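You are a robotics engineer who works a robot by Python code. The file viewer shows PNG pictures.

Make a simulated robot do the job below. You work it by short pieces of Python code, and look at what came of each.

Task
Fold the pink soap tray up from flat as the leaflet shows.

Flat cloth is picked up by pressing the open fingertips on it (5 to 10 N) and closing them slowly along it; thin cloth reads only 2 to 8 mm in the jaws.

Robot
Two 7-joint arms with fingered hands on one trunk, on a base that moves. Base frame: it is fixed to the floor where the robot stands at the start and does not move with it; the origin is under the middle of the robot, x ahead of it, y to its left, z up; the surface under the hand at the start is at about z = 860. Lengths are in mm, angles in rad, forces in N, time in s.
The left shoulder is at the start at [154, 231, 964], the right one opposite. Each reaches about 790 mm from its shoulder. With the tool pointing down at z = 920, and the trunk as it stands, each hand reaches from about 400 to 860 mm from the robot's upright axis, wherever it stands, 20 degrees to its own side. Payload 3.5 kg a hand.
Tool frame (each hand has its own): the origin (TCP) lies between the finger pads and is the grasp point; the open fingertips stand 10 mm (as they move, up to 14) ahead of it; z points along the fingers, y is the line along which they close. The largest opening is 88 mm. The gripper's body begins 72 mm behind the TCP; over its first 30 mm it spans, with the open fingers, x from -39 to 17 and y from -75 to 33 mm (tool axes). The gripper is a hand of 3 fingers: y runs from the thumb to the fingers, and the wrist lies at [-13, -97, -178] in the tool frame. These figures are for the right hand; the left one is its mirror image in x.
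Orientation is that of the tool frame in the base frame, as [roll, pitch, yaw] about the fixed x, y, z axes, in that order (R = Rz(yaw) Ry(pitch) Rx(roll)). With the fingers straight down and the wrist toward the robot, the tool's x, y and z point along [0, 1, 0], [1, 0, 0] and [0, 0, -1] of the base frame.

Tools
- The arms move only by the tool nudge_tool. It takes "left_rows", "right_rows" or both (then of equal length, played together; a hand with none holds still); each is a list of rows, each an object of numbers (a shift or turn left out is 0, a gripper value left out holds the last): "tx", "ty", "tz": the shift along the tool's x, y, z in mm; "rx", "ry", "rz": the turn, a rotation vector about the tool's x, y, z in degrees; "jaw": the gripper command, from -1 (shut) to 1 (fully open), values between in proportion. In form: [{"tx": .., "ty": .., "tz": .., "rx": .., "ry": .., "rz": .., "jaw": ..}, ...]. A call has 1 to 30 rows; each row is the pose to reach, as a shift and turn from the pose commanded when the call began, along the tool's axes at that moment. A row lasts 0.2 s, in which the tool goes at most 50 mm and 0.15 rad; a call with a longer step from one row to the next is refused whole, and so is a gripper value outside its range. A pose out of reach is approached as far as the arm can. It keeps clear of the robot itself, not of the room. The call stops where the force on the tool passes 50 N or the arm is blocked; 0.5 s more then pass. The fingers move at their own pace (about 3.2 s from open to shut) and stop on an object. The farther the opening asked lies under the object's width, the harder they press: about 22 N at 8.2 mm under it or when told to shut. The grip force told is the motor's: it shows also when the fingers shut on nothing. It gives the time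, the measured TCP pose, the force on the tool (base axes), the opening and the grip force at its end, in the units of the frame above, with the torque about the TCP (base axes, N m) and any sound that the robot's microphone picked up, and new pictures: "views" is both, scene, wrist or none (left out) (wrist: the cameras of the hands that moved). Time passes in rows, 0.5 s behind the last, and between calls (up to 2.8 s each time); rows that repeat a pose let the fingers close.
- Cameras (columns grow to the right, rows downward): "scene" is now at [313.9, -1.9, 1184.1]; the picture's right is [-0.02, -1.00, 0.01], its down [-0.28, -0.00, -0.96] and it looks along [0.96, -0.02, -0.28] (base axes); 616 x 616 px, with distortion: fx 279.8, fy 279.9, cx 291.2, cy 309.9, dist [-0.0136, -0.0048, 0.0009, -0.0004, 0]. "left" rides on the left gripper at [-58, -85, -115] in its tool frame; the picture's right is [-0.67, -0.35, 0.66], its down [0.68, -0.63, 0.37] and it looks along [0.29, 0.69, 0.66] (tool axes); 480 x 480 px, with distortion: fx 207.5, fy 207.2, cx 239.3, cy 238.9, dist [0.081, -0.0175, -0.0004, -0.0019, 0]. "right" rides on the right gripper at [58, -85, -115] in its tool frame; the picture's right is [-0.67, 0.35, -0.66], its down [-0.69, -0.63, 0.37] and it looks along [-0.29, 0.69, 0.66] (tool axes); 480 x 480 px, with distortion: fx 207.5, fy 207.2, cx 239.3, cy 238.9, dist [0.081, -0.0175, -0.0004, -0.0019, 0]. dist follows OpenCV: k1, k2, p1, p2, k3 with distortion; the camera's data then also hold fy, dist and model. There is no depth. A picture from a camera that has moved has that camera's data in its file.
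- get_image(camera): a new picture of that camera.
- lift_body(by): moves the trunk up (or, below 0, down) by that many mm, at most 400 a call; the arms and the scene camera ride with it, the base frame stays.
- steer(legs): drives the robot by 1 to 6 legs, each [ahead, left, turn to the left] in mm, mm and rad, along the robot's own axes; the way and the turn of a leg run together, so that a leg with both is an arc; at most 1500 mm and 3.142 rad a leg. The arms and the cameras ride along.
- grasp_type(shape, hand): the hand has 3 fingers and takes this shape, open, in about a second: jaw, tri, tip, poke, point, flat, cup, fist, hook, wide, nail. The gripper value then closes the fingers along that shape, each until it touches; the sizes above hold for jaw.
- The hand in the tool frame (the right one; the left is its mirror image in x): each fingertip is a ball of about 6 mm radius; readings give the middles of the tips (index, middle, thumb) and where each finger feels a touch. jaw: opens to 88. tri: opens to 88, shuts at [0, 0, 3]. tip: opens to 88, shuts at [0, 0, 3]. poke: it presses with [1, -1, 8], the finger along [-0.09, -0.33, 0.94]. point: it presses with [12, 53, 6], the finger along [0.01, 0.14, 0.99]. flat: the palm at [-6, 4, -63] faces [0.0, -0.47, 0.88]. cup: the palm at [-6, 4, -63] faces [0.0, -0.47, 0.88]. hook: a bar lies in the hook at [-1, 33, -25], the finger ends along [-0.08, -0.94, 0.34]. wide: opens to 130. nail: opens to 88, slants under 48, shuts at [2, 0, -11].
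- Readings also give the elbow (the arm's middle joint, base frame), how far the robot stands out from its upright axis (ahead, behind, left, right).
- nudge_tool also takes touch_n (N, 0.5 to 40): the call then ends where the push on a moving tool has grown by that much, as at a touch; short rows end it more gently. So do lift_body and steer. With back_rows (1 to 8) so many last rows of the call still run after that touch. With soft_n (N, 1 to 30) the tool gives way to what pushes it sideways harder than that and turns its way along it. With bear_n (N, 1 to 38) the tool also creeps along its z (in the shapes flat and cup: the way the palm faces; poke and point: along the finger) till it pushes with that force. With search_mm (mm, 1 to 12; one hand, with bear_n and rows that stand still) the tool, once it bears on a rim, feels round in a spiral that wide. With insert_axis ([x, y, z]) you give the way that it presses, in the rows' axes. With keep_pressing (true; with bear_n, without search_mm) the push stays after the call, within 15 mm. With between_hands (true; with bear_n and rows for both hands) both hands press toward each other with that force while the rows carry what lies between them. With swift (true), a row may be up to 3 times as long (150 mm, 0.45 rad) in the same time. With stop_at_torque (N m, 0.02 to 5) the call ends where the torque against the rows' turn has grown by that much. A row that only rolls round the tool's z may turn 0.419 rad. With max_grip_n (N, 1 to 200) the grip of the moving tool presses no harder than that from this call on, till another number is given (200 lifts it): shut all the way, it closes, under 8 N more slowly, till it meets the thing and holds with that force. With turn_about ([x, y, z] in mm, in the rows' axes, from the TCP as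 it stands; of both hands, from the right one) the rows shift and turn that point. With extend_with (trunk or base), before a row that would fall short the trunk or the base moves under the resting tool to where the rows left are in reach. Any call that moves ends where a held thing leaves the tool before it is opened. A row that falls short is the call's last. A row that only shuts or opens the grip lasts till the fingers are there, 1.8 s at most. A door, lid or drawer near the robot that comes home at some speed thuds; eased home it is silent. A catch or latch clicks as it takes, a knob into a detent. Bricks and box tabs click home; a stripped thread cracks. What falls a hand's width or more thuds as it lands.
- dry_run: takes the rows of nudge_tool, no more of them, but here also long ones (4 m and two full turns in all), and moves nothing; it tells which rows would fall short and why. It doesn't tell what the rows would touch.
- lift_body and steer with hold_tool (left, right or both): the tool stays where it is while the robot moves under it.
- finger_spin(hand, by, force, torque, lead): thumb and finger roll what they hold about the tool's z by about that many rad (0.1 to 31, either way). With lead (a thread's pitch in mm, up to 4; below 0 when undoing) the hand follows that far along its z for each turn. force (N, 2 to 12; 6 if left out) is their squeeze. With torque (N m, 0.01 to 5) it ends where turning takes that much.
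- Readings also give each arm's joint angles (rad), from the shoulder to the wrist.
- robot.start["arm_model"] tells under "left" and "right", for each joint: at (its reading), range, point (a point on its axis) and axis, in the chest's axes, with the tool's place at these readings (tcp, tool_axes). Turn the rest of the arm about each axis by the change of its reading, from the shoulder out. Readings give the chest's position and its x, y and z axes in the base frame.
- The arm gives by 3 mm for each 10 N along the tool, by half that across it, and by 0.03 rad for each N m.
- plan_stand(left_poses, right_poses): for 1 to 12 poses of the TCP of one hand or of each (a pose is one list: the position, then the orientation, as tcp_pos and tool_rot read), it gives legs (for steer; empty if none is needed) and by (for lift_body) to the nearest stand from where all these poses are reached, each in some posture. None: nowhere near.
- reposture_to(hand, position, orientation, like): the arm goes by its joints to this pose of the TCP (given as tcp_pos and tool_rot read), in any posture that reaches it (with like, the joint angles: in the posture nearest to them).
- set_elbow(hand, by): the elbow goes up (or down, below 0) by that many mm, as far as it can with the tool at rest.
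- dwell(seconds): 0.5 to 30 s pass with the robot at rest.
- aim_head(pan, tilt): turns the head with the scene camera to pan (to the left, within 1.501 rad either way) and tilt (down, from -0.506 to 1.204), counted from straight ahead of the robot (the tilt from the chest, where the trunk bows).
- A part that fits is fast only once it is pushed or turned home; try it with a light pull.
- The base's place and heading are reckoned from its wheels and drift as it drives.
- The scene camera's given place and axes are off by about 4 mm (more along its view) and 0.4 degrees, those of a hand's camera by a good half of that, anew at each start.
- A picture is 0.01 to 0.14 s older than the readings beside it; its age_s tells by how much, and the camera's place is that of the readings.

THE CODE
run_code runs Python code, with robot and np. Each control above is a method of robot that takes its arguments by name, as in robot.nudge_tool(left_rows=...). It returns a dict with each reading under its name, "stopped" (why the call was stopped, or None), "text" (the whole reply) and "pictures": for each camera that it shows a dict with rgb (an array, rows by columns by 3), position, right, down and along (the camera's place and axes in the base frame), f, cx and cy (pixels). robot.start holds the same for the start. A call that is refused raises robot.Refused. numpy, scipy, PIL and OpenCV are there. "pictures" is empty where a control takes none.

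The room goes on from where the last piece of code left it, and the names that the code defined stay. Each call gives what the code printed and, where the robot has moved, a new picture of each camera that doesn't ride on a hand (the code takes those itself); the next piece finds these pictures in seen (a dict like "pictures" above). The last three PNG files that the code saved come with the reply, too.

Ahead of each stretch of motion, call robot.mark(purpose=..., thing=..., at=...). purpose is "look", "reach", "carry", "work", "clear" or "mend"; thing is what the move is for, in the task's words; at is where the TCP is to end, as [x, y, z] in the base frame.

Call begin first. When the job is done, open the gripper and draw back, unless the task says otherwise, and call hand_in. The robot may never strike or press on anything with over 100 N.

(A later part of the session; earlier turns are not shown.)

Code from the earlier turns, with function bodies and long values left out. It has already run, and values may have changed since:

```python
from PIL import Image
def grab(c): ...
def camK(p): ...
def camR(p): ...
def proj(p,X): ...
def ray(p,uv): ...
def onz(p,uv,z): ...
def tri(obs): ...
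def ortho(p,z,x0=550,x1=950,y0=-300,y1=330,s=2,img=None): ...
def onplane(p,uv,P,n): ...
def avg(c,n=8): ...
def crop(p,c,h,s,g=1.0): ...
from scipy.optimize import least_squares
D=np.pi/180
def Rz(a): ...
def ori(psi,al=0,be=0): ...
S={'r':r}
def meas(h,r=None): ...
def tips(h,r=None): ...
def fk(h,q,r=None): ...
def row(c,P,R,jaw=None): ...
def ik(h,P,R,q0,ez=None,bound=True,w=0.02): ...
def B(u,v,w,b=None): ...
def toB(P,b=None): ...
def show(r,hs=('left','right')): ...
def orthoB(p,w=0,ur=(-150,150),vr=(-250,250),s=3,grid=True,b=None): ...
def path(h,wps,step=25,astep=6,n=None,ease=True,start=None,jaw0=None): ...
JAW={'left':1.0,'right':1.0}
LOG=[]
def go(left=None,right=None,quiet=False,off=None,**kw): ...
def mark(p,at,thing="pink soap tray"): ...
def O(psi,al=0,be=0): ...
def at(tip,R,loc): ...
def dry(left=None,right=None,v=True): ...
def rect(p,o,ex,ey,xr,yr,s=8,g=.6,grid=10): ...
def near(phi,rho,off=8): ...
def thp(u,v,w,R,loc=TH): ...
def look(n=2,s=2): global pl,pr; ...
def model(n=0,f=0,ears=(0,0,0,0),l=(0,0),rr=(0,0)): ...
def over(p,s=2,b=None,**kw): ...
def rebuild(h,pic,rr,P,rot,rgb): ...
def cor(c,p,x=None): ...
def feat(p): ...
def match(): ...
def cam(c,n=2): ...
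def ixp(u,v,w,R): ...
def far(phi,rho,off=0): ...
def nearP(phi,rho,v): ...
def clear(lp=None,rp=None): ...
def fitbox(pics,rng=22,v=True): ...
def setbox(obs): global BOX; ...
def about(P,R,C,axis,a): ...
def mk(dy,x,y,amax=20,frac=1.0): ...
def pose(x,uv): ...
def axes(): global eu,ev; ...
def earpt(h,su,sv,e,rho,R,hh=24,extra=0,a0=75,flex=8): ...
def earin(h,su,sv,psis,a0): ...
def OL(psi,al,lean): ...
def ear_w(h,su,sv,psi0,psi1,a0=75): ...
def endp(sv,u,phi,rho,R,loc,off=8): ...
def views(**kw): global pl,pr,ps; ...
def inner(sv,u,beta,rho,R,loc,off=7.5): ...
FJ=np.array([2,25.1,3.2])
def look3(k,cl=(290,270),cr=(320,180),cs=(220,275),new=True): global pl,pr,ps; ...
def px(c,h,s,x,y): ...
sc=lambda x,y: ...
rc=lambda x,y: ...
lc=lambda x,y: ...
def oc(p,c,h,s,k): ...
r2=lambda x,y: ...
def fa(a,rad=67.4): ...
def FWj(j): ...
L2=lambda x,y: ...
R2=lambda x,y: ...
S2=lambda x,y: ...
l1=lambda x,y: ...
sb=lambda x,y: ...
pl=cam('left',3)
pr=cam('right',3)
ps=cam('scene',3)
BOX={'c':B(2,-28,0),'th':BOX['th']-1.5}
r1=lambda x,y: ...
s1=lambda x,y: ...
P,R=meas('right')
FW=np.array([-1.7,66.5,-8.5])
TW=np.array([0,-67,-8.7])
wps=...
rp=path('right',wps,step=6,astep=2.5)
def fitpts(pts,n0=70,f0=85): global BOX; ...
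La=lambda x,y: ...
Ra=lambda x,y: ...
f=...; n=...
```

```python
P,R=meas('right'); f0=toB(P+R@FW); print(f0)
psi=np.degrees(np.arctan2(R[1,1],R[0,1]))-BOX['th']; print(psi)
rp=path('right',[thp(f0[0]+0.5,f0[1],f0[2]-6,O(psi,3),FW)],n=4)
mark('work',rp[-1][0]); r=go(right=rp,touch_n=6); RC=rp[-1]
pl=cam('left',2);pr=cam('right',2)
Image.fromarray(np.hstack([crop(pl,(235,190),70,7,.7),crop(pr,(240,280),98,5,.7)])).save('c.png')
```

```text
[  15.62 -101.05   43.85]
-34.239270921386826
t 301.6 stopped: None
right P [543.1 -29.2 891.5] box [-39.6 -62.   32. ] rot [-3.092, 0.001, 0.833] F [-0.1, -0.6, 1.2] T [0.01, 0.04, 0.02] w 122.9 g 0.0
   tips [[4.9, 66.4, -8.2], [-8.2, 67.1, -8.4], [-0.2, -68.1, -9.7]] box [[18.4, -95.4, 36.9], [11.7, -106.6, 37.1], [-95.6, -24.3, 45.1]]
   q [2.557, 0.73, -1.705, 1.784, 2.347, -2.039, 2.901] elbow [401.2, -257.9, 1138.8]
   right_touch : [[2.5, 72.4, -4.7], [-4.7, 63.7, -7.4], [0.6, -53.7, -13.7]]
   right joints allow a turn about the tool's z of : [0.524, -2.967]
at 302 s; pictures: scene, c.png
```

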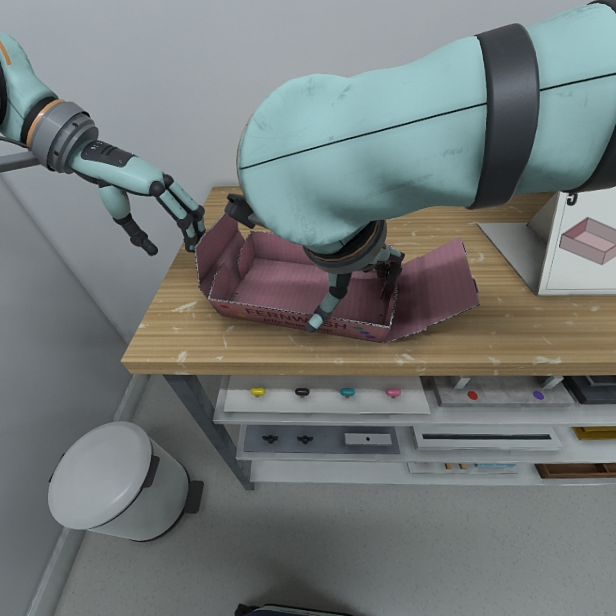

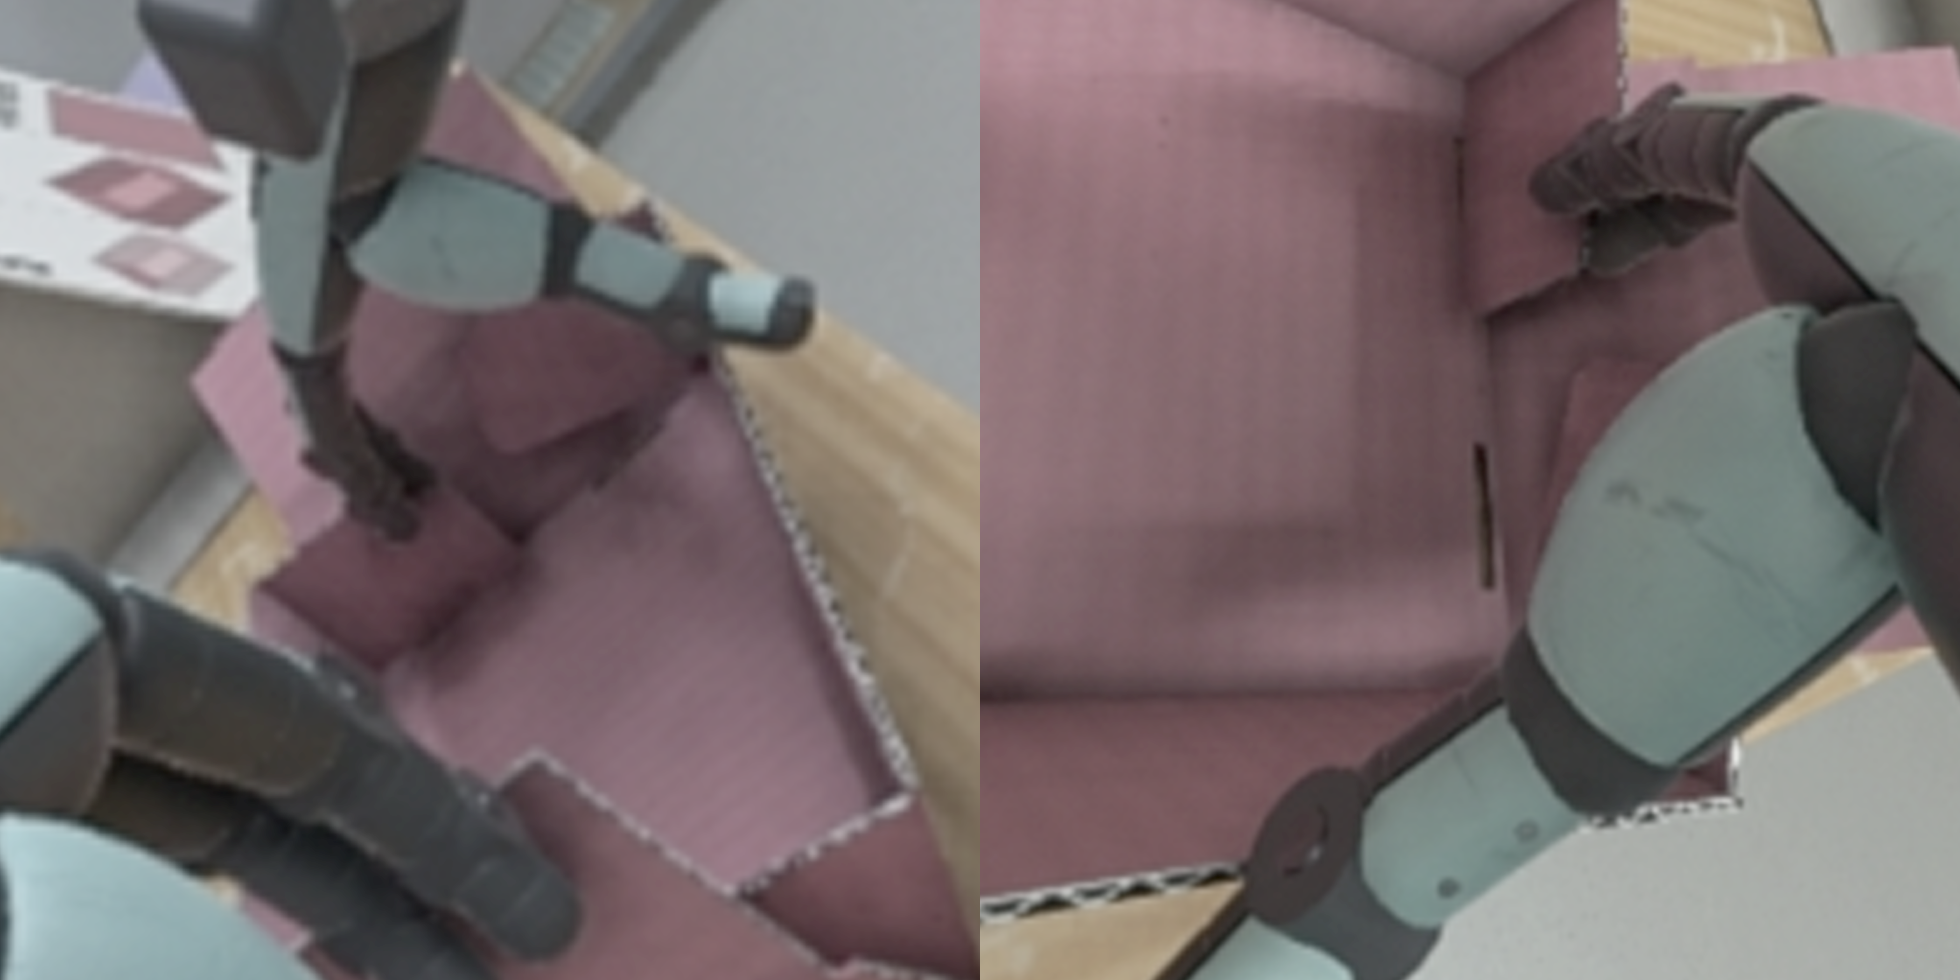

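```python
P,R=meas('right'); rp=[]
for i in range(1,12):
    x=min(i/7,1); j=0.87-0.25*min((i+1)//2/3,1)
    rp.append((P+R@np.array([0,8.5*x,0.0]),R,j))
mark('work',rp[-1][0]); r=go(right=rp,max_grip_n=200)
K=dict(n=86,f=90,ears=(84,86,86,95),l=(68,36),rr=(45,3)); views(); obs=fitbox([pl,pr,ps],14)
Image.fromarray(np.hstack([crop(pl,(235,190),70,7,.7),crop(pr,(240,280),98,5,.7)])).save('c.png')
```

```text
t 302.5 stopped: stopped in row 4 (right hand): the held thing left the tool; the commanded pose is now the measured one
right P [546.2 -31.4 891.6] box [-36.2 -63.7  32.1] rot [-3.091, 0.0, 0.833] F [0.6, -0.5, 0.6] T [0.0, 0.0, 0.03] w 118.5 g 5.5
   tips [[5.6, 60.1, -5.2], [-8.4, 62.5, -5.3], [-0.1, -62.8, -6.7]] box [[16.9, -92.9, 34.3], [11.0, -105.9, 34.2], [-87.9, -28.8, 42.0]]
   q [2.55, 0.733, -1.705, 1.778, 2.34, -2.039, 2.892] elbow [405.9, -256.1, 1134.7]
   right_touch : [None, None, [1.8, -50.6, -14.6]]
   right joints allow a turn about the tool's z of : [0.524, -2.967]
   stopped in row 4 (right hand) : the held thing left the tool; the commanded pose is now the measured one
[[ -35.  -101.4  -20.7 -102.2    0.8]
 [  35.  -101.4   49.3  -99.2    0.9]
 [ -35.  -101.4  -20.7 -101.9    0.7]
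 [  35.   101.4   39.3  103.6    0.9]]
at 303 s; pictures: scene, a.png, b.png, c.png
```

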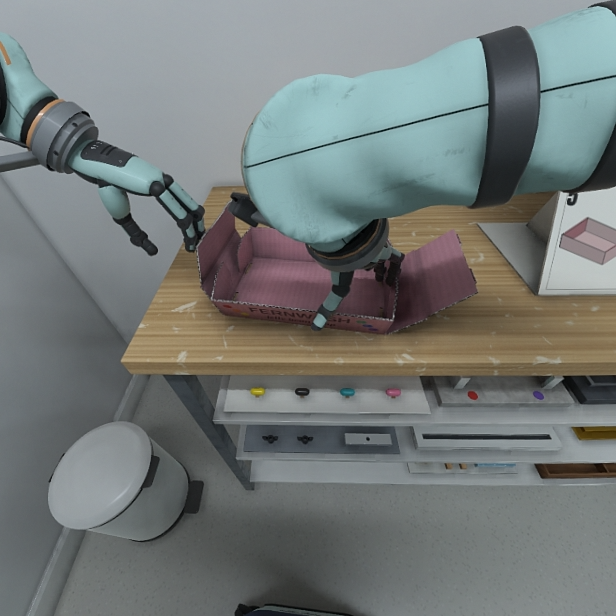

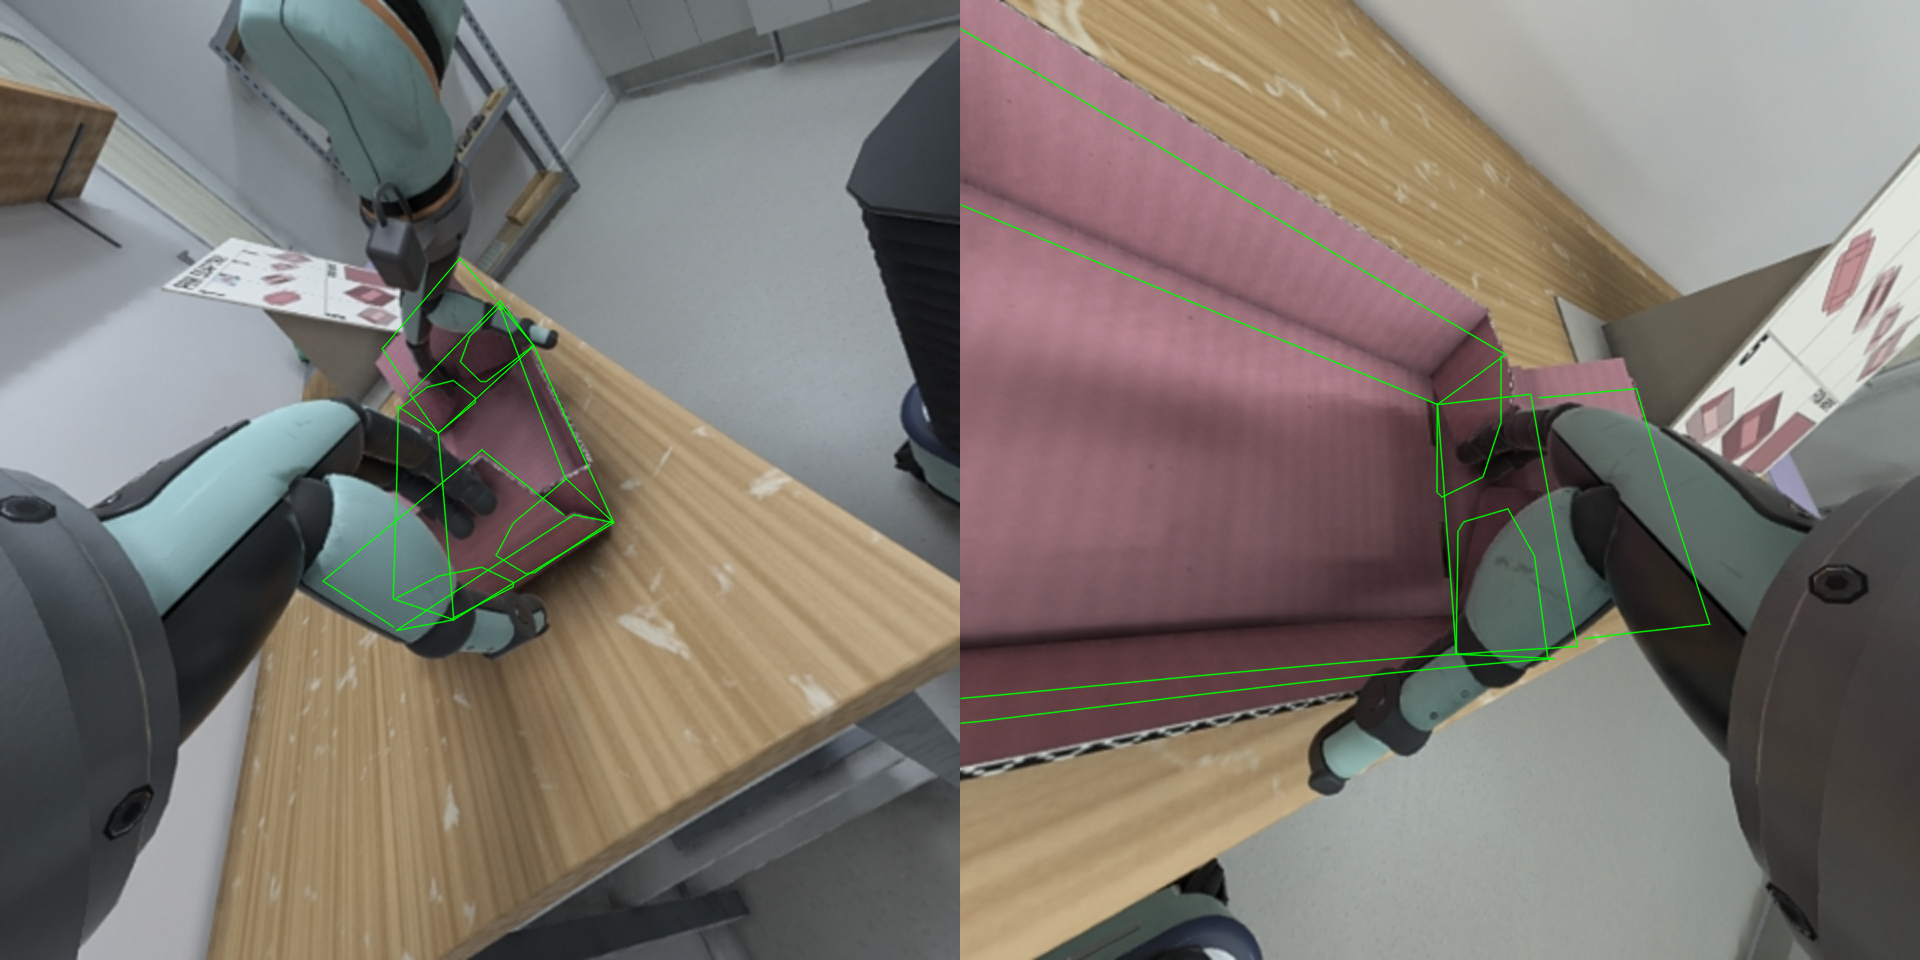

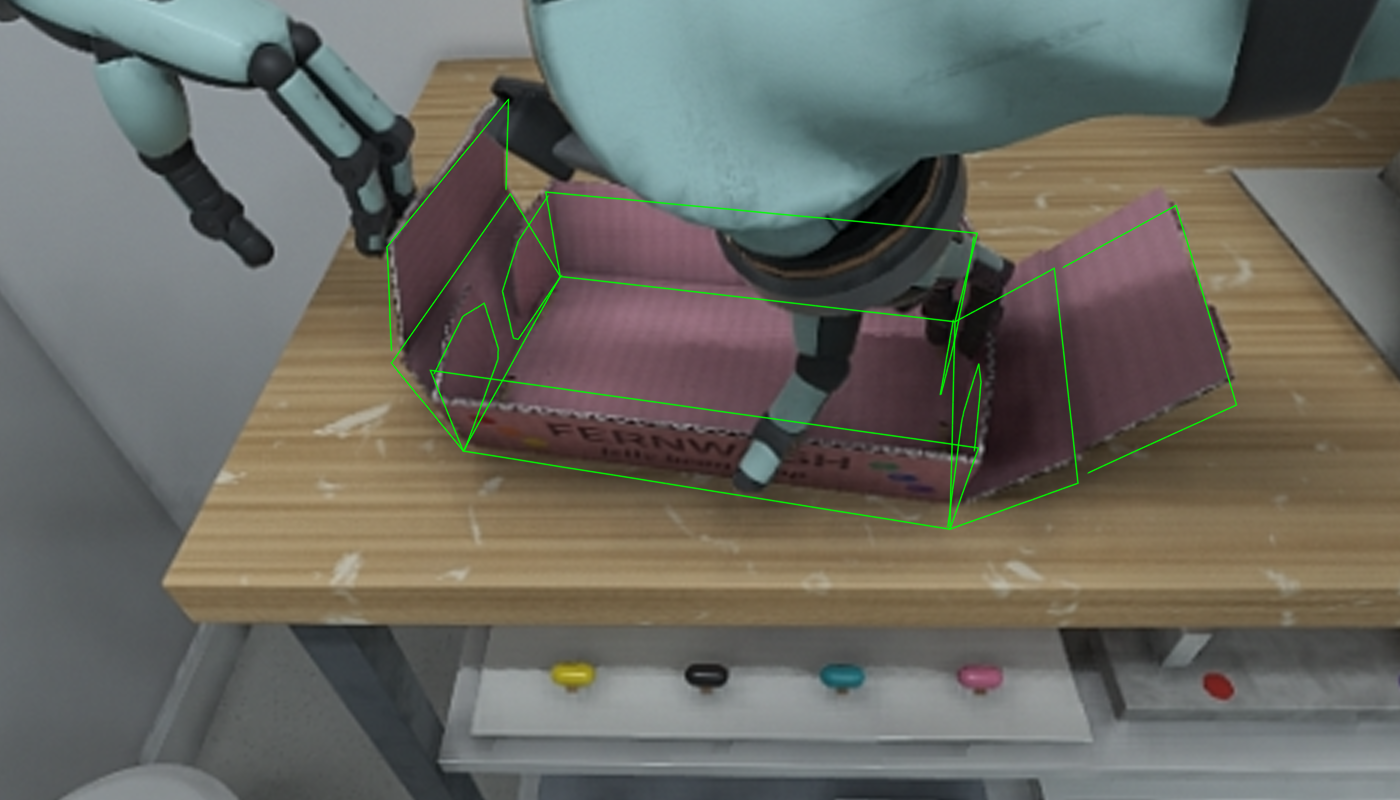

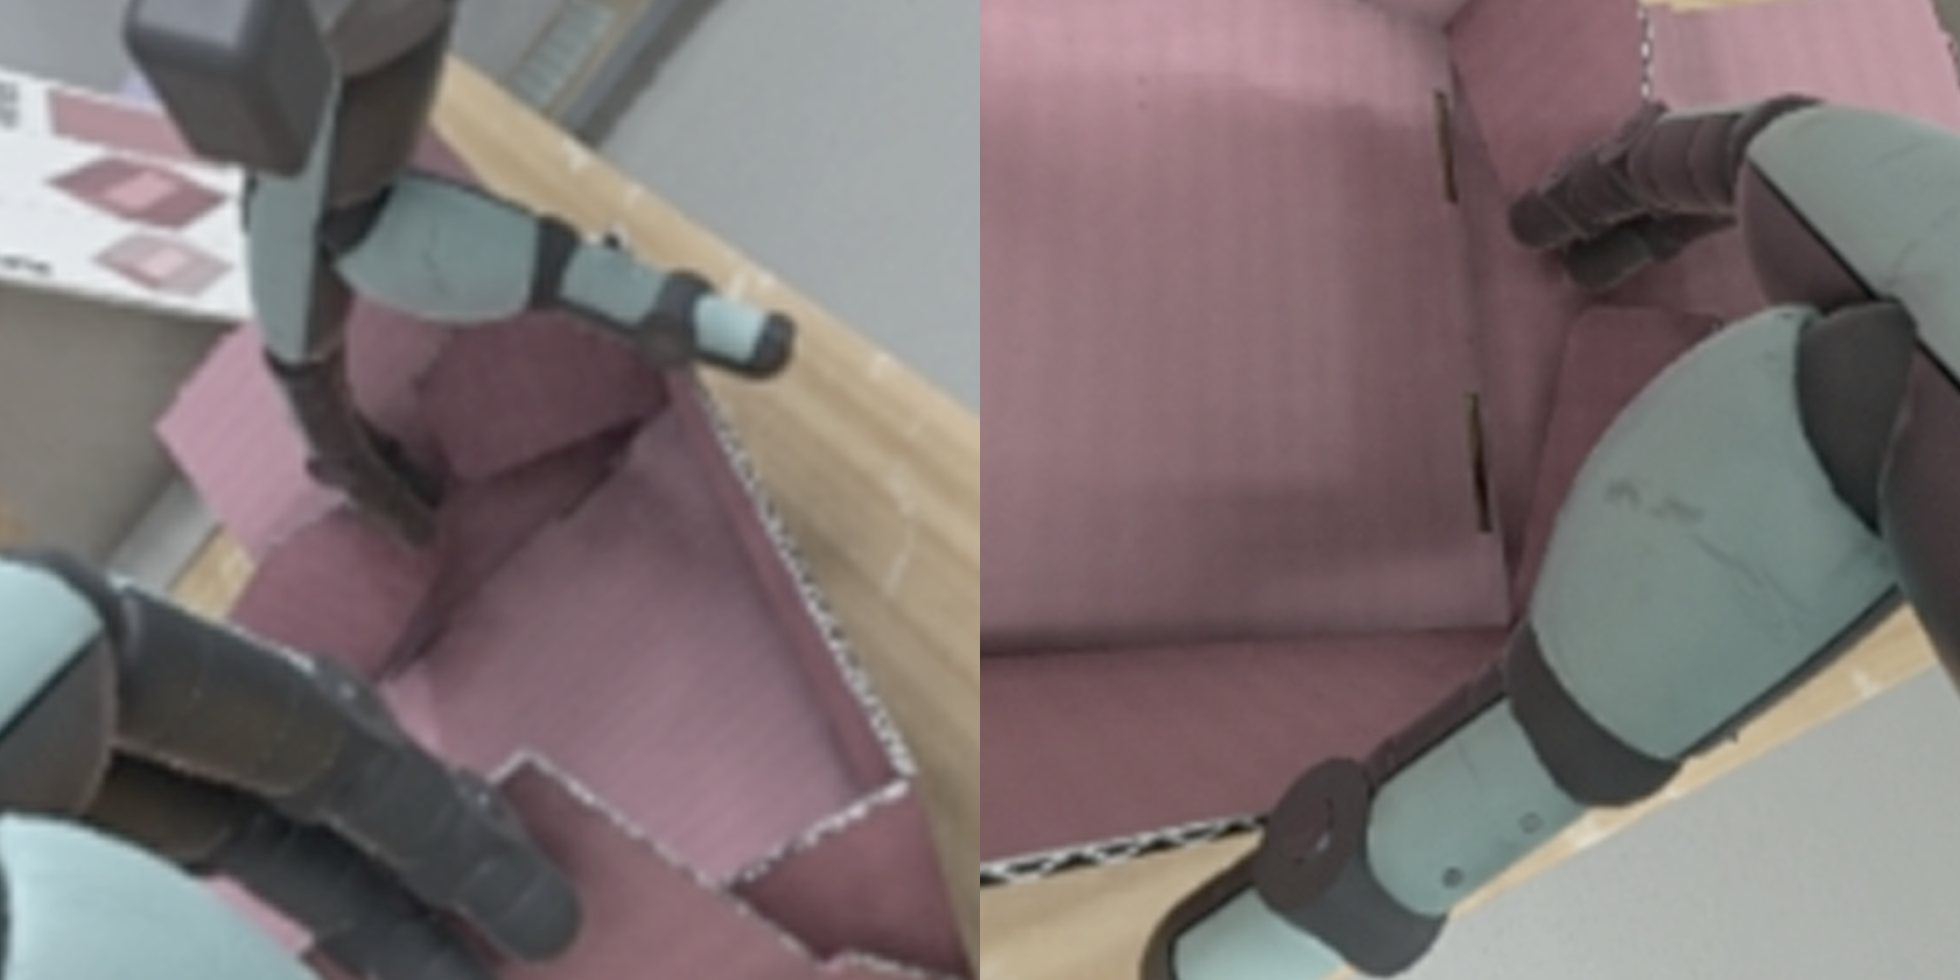

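```python
for r_ in LOG:
    for h in('left','right'):
        F=np.array(r_[h+'_force'],float)
        if np.hypot(F[0],F[1])>1.5: print(h,r_['t'],F,round(np.hypot(F[0],F[1])/max(F[2],.1),2),r_[h+'_tcp_pos'],(r_['stopped'] or '')[:60])
print(S['r']['text'])
```

```text
right 20.6 [2.5 0.2 6.7] 0.37 [537.3, 8.2, 869.8] 
left 36.7 [ 1.9 -0.2  6.9] 0.28 [595.1, 148.3, 869.8] 
right 36.7 [-1.9 -2.  -1.2] 27.59 [527.3, -10.2, 887.8] 
left 39.1 [ 1.5 -0.5  7.6] 0.21 [594.7, 146.6, 870.4] 
right 39.1 [-3.6 -0.9  1. ] 3.71 [561.4, -13.6, 891.0] 
left 40.7 [-1.2  1.7  8. ] 0.26 [592.8, 147.7, 870.6] 
left 47.9 [ 1.9  2.  17.3] 0.16 [593.0, 147.4, 870.3] 
left 51.2 [ 3.8  0.3 15.3] 0.25 [592.3, 147.0, 870.4] 
right 51.2 [-8.2 -1.3  9.8] 0.85 [591.2, 46.7, 877.3] 
left 53.9 [ 2.5 -0.1 16.3] 0.15 [592.8, 146.6, 870.4] 
left 61.9 [ 1.5  0.6 16.9] 0.1 [593.8, 148.0, 869.3] stopped in row 10 (right hand): the force on the tool change
right 65.7 [4.1 2.2 1.5] 3.1 [692.2, 20.1, 862.6] stopped in row 12 (right hand): the force on the tool change
left 74.1 [ 1.7  0.6 24.1] 0.07 [592.6, 145.9, 870.0] 
left 76.7 [-0.7  1.5 23.2] 0.07 [592.9, 146.0, 870.0] stopped in row 10 (right hand): the force on the tool change
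right 82.0 [4.9 0.4 6.5] 0.76 [669.4, 30.6, 869.7] 
left 100.4 [ 0.4 -1.9  2.3] 0.84 [532.7, 69.2, 883.2] 
left 114.0 [-1.1  2.   6.3] 0.36 [591.6, 158.9, 873.6] 
left 115.3 [ 2.   3.4 16.4] 0.24 [590.9, 159.7, 868.6] 
left 118.8 [-0.4  2.  17.3] 0.12 [590.4, 159.3, 869.0] 
right 118.8 [ 6.5 -0.5  7.3] 0.89 [593.5, 28.5, 881.1] 
left 139.7 [-0.1  2.1 18.7] 0.11 [589.7, 156.9, 869.5] 
left 151.8 [-2.1  1.1 19. ] 0.12 [589.9, 158.0, 869.0] 
left 157.9 [ 2.   2.2 18. ] 0.17 [590.9, 158.0, 870.1] 
right 157.9 [ 1.4 -4.8 15.2] 0.33 [581.2, -43.1, 869.4] 
left 163.1 [1.1 2.5 0.3] 9.1 [547.1, 244.1, 887.8] 
right 163.1 [ 1.9 -2.5 14.4] 0.22 [581.5, -42.6, 869.7] 
right 169.2 [-1.3 -4.8 14.1] 0.35 [581.0, -43.4, 870.5] 
right 173.0 [ 0.6 -2.1 15. ] 0.15 [581.0, -43.1, 870.3] 
right 176.9 [-1.3 -2.2 14.2] 0.18 [581.2, -42.9, 870.6] 
right 188.4 [ 0.1 -2.1 16.3] 0.13 [581.8, -43.6, 869.7] 
right 192.8 [-0.5 -2.1 14.3] 0.15 [581.9, -43.3, 869.5] 
left 202.0 [ 0.7  2.1 16.9] 0.13 [534.5, 165.7, 869.3] 
left 205.1 [ 2.1  5.8 15.2] 0.41 [534.6, 166.1, 869.7] 
left 209.0 [ 1.2  1.6 14.4] 0.14 [534.0, 165.1, 869.5] 
right 209.0 [-1.2 -1.1 -0.6] 16.28 [476.4, -112.4, 894.2] 
left 214.3 [ 1.1 -1.8 16.7] 0.13 [532.3, 163.8, 868.8] 
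left 216.5 [-0.3 -1.5 16.5] 0.09 [532.0, 163.4, 869.2] 
left 230.0 [ 1.3 -1.4 17.3] 0.11 [532.2, 164.1, 869.0] 
left 238.5 [ 1.3 -1.7 15.6] 0.14 [532.1, 164.1, 869.0] 
left 244.2 [ 1.  -1.5 16.5] 0.11 [531.9, 164.2, 868.9] 
right 244.2 [ 2.3 -0.3 14.8] 0.16 [533.9, 27.2, 871.6] 
right 250.4 [-1.4 -1.2 14.9] 0.12 [534.2, 27.6, 871.6] 
right 253.9 [ 0.4  3.7 13.4] 0.28 [534.8, 29.2, 871.7] 
right 256.4 [ 1.5  1.6 13.6] 0.16 [535.1, 28.8, 871.8] 
right 259.5 [ 0.7  2.2 12.8] 0.18 [535.5, 28.4, 870.8] 
left 293.0 [-0.4  1.7  2.5] 0.7 [560.7, 145.3, 934.9] stopped in row 5 (left hand): the force on the tool changed 
t: 302.5
left_tcp_pos: [566.6, 186.0, 955.1]
left_tool_rot: [3.006, 0.0, 0.05]
left_force: [0.2, 0.3, -0.2]
left_torque: [0.0, -0.02, 0.01]
left_grip_width: 38.1
left_grasp_force: 0.0
left_shape: jaw
left_fingertips: [[-5.6, 24.6, 2.8], [10.0, 25.5, 2.6], [0.1, -26.4, 2.9]]
left_joint angles: [1.593, 1.194, -0.475, 1.588, 2.679, -1.906, -0.007]
left_elbow: [371.4, 442.7, 958.5]
right_tcp_pos: [546.2, -31.4, 891.6]
right_tool_rot: [-3.091, 0.0, 0.833]
right_force: [0.6, -0.5, 0.6]
right_torque: [0.0, 0.0, 0.03]
right_grip_width: 118.5
right_grasp_force: 5.5
right_shape: wide
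right_fingertips: [[5.6, 60.1, -5.2], [-8.4, 62.5, -5.3], [-0.1, -62.8, -6.7]]
right_touch: [-, -, [1.8, -50.6, -14.6]]
right_joint angles: [2.55, 0.733, -1.705, 1.778, 2.34, -2.039, 2.892]
right_elbow: [405.9, -256.1, 1134.7]
right joints allow a turn about the tool's z of: [0.524, -2.967]
trunk travel left (down, up): [-57.0, 398.0]
robot x, y, heading: [1.3, -0.8, -0.002]
stands out: [626.0, 246.0, 519.0, 313.0]
chest position: [96.1, 1.2, 955.9]
chest axes: [[0.9137, -0.0004, -0.4063], [0.0, 1.0, -0.0011], [0.4063, 0.001, 0.9137]]
head pan, tilt: [0.098, 0.4]
stopped in row 4 (right hand): the held thing left the tool; the commanded pose is now the measured one
at 303 s; pictures: none, as the robot has not moved
```

```python
pl=cam('left',3);pr=cam('right',3);ps=cam('scene',3)
BOX={'c':B(9,0,0),'th':BOX['th']+3}
obs=fitbox([pl,pr,ps],12); setbox(obs); axes()
K=dict(n=70,f=72,ears=(84,86,86,80),l=(68,36),rr=(45,3)); views(); show(S['r'])
FO=np.array([2,49.5,2.5]); TO=np.array([0,-50,1.]); IO=np.array([-5,49,2.]); MO=np.array([9,50,3.])
JAW['right']=0.70
P,R=meas('right')
rp=path('right',[(P+[-6,0,42],R),(B(5,-90,80),OL(35,0,3)),(B(38,-111,72),OL(98,0,10))],step=20,astep=7.3)
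rp=[(x[0],x[1],(0.70 if i<2 else -0.55)) for i,x in enumerate(rp)]
lp=path('left',[thp(-25,137,96,O(-55,-14),FO*[1,.75,1]),thp(-5,137,96,O(-18,-20),FO)],step=15,astep=6)
lp=[meas('left')+(-0.13,)]*(len(rp)-len(lp))+[(x[0],x[1],min(1,-0.13+0.1*(i+1))) for i,x in enumerate(lp)]
print(len(rp),len(lp),clear(lp,rp)); dry(left=lp,right=rp)
dry(left=lp[::3]+[thp(0,74,88,O(-15,-26),FO),thp(12,63,63,O(-15,-10),FO),thp(10,72,30,O(-13,9),FO),thp(10,75,30,O(-50,9),FO),thp(10,78,30,O(-90,9),FJ)])
```

```text
[[ -35.  -101.4  -33.  -100.6    0.9]
 [  35.  -101.4   36.3 -101.2    0.9]
 [ -35.  -101.4  -35.  -100.2    0.7]
 [  35.   101.4   36.   101.9    0.9]]
[ 1.09  0.65 -0.05] [-1.  -0.1 -0.3  0.5  1.  -0.5  0.2  0.1] {'c': array([601.09,  25.84, 859.5 ]), 'th': np.float64(-5.1912806531832905)}
t 302.5 stopped: stopped in row 4 (right hand): the held thing left the tool; the commanded pose is now the measured one
left P [566.6 186.  955.1] box [-48.8 156.4  95.6] rot [3.006, 0.0, 0.05] F [0.2, 0.3, -0.2] T [0.0, -0.02, 0.01] w 38.1 g 0.0
   tips [[-5.6, 24.6, 2.8], [10.0, 25.5, 2.6], [0.1, -26.4, 2.9]] box [[-50.9, 131.1, 96.2], [-35.4, 132.4, 96.5], [-52.4, 181.9, 89.2]]
   q [1.593, 1.194, -0.475, 1.588, 2.679, -1.906, -0.007] elbow [371.4, 442.7, 958.5]
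right P [546.2 -31.4 891.6] box [-49.5 -62.   32.1] rot [-3.091, 0.0, 0.833] F [0.6, -0.5, 0.6] T [0.0, 0.0, 0.03] w 118.5 g 5.5
   tips [[5.6, 60.1, -5.2], [-8.4, 62.5, -5.3], [-0.1, -62.8, -6.7]] box [[2.0, -93.9, 34.3], [-4.5, -106.5, 34.2], [-99.3, -24.4, 42.0]]
   q [2.55, 0.733, -1.705, 1.778, 2.34, -2.039, 2.892] elbow [405.9, -256.1, 1134.7]
   right_touch : [None, None, [1.8, -50.6, -14.6]]
   right joints allow a turn about the tool's z of : [0.524, -2.967]
   stopped in row 4 (right hand) : the held thing left the tool; the commanded pose is now the measured one
26 26 [ 56.  63.  69.  72.  80.  89. 100. 112. 123. 134. 145. 156. 161. 164. 166. 168. 170. 172. 172. 173. 174. 175. 176. 177. 177. 178.]
every row is in reach
left fingertips at the last pose, as now bent (base frame): [[584.0, 166.0, 948.0], [590.0, 180.0, 948.0], [542.0, 189.0, 930.0]]
right fingertips at the last pose, as now bent (base frame): [[622.0, -29.0, 938.0], [636.0, -25.0, 937.0], [633.0, -151.0, 936.0]]
every row is in reach
left fingertips at the last pose, as now bent (base frame): [[611.0, 104.0, 891.0], [626.0, 102.0, 891.0], [620.0, 154.0, 899.0]]
at 303 s; pictures: scene, a.png, b.png
```

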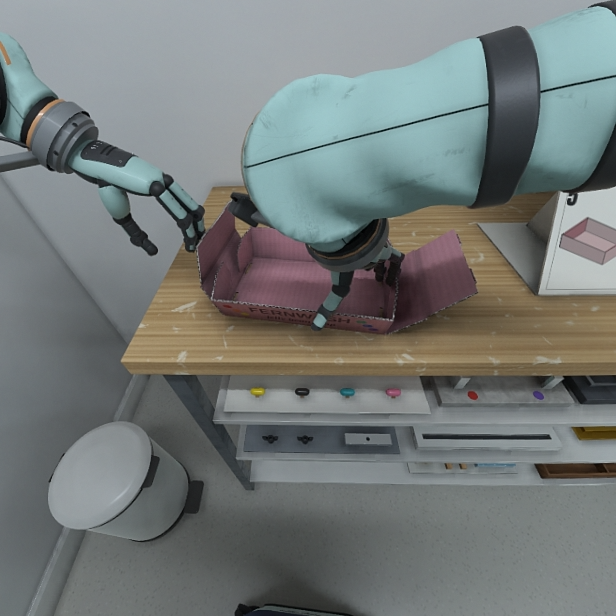

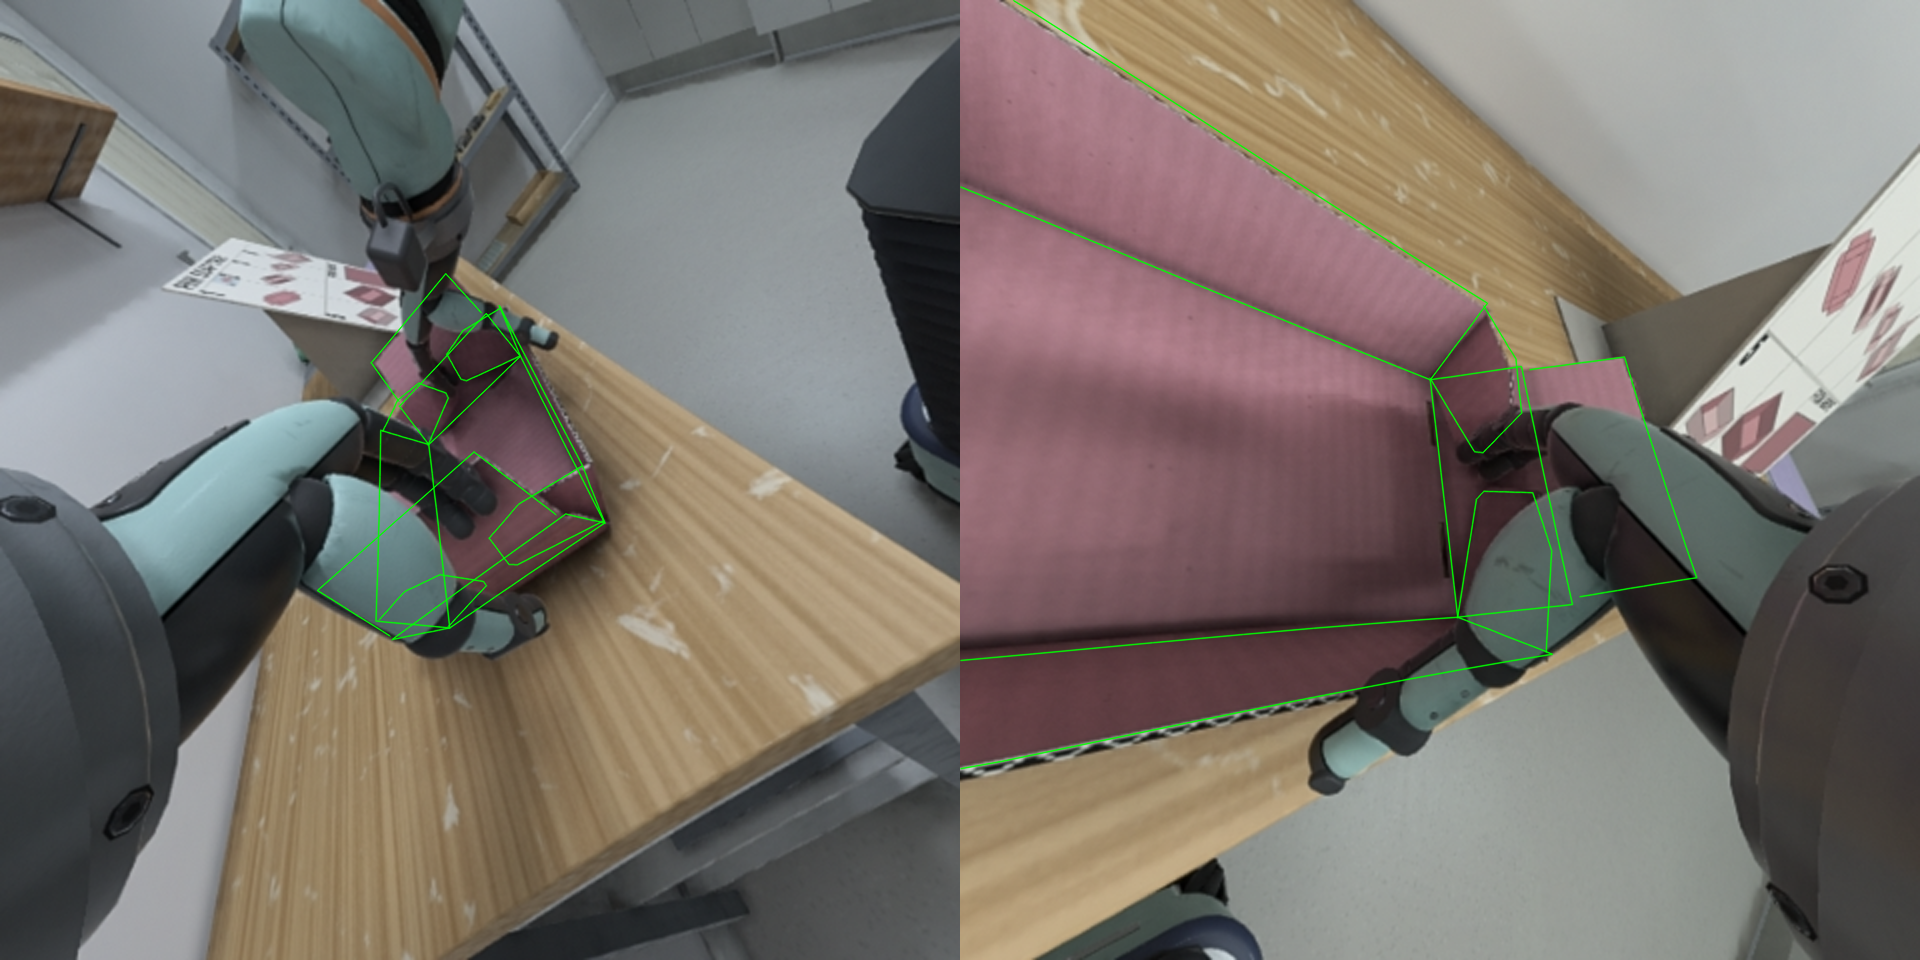

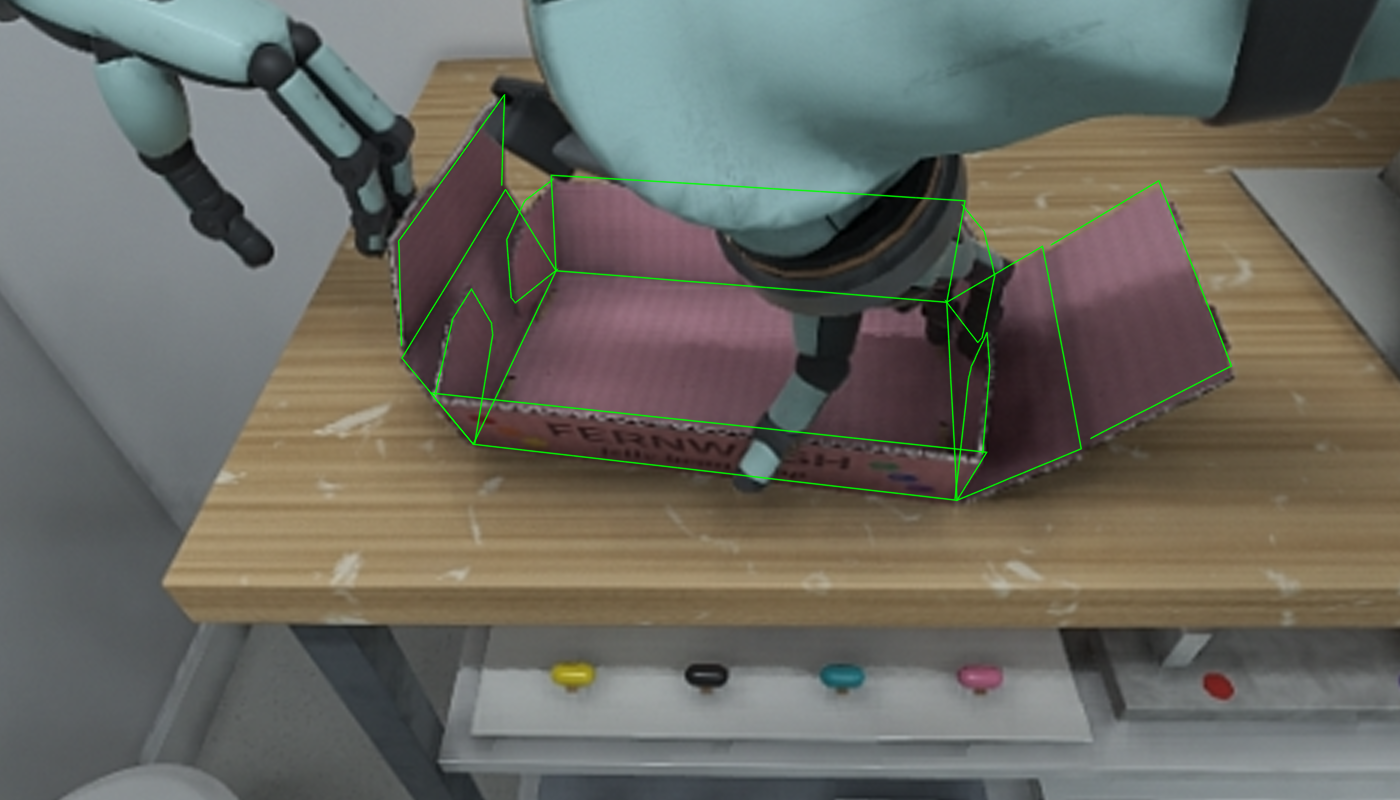

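```python
mark('mend',rp[-1][0]); r=go(left=lp,right=rp)
views(); obs=fitbox([pl,pr,ps],12)
Image.fromarray(np.hstack([crop(pr,(220,300),98,5,.7),crop(ps,(380,270),70,7,.7)])).save('c.png')
```

```text
t 308.9 stopped: None
left P [562.7 179.4 941.6] box [-52.1 149.5  82.1] rot [2.793, 0.003, 1.164] F [0.4, 0.8, -0.1] T [0.04, 0.0, -0.01] w 82.0 g 0.1
   tips [[-5.2, 46.0, 2.8], [9.3, 50.2, 3.8], [0.2, -49.3, 0.7]] box [[-11.7, 130.8, 95.2], [-3.1, 143.3, 95.6], [-95.9, 163.9, 64.6]]
   q [1.442, 1.478, -0.48, 2.267, 1.609, -1.401, 1.241] elbow [307.6, 494.7, 978.7]
right P [627.1 -88.1 932.1] box [  36.2 -111.1   72.6] rot [3.11, -0.173, -3.092] F [0.5, -0.5, -0.2] T [-0.05, -0.02, 0.02] w 29.5 g 0.0
   tips [[5.0, 20.0, 3.5], [-8.6, 20.3, 2.8], [-0.1, -20.1, 2.0]] box [[28.0, -92.0, 70.6], [41.4, -89.8, 69.0], [38.7, -131.0, 70.0]]
   q [1.902, 0.789, -0.771, 1.044, 2.704, -2.11, -0.014] elbow [439.9, -316.7, 983.4]
   left joints allow a turn about the tool's z of : [1.745, -1.047]
   right joints allow a turn about the tool's z of : [2.793, -0.175]
[[  35.  -101.4   33.3 -101.6    0.7]
 [ -35.  -101.4  -35.4 -102.9    1. ]
 [ -35.  -101.4  -35.7 -101.2    0.7]
 [  35.  -101.4   33.3 -101.6    0.9]
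 [  35.   101.4   35.   101.2    0.9]]
at 310 s; pictures: scene, a.png, b.png, c.png
```

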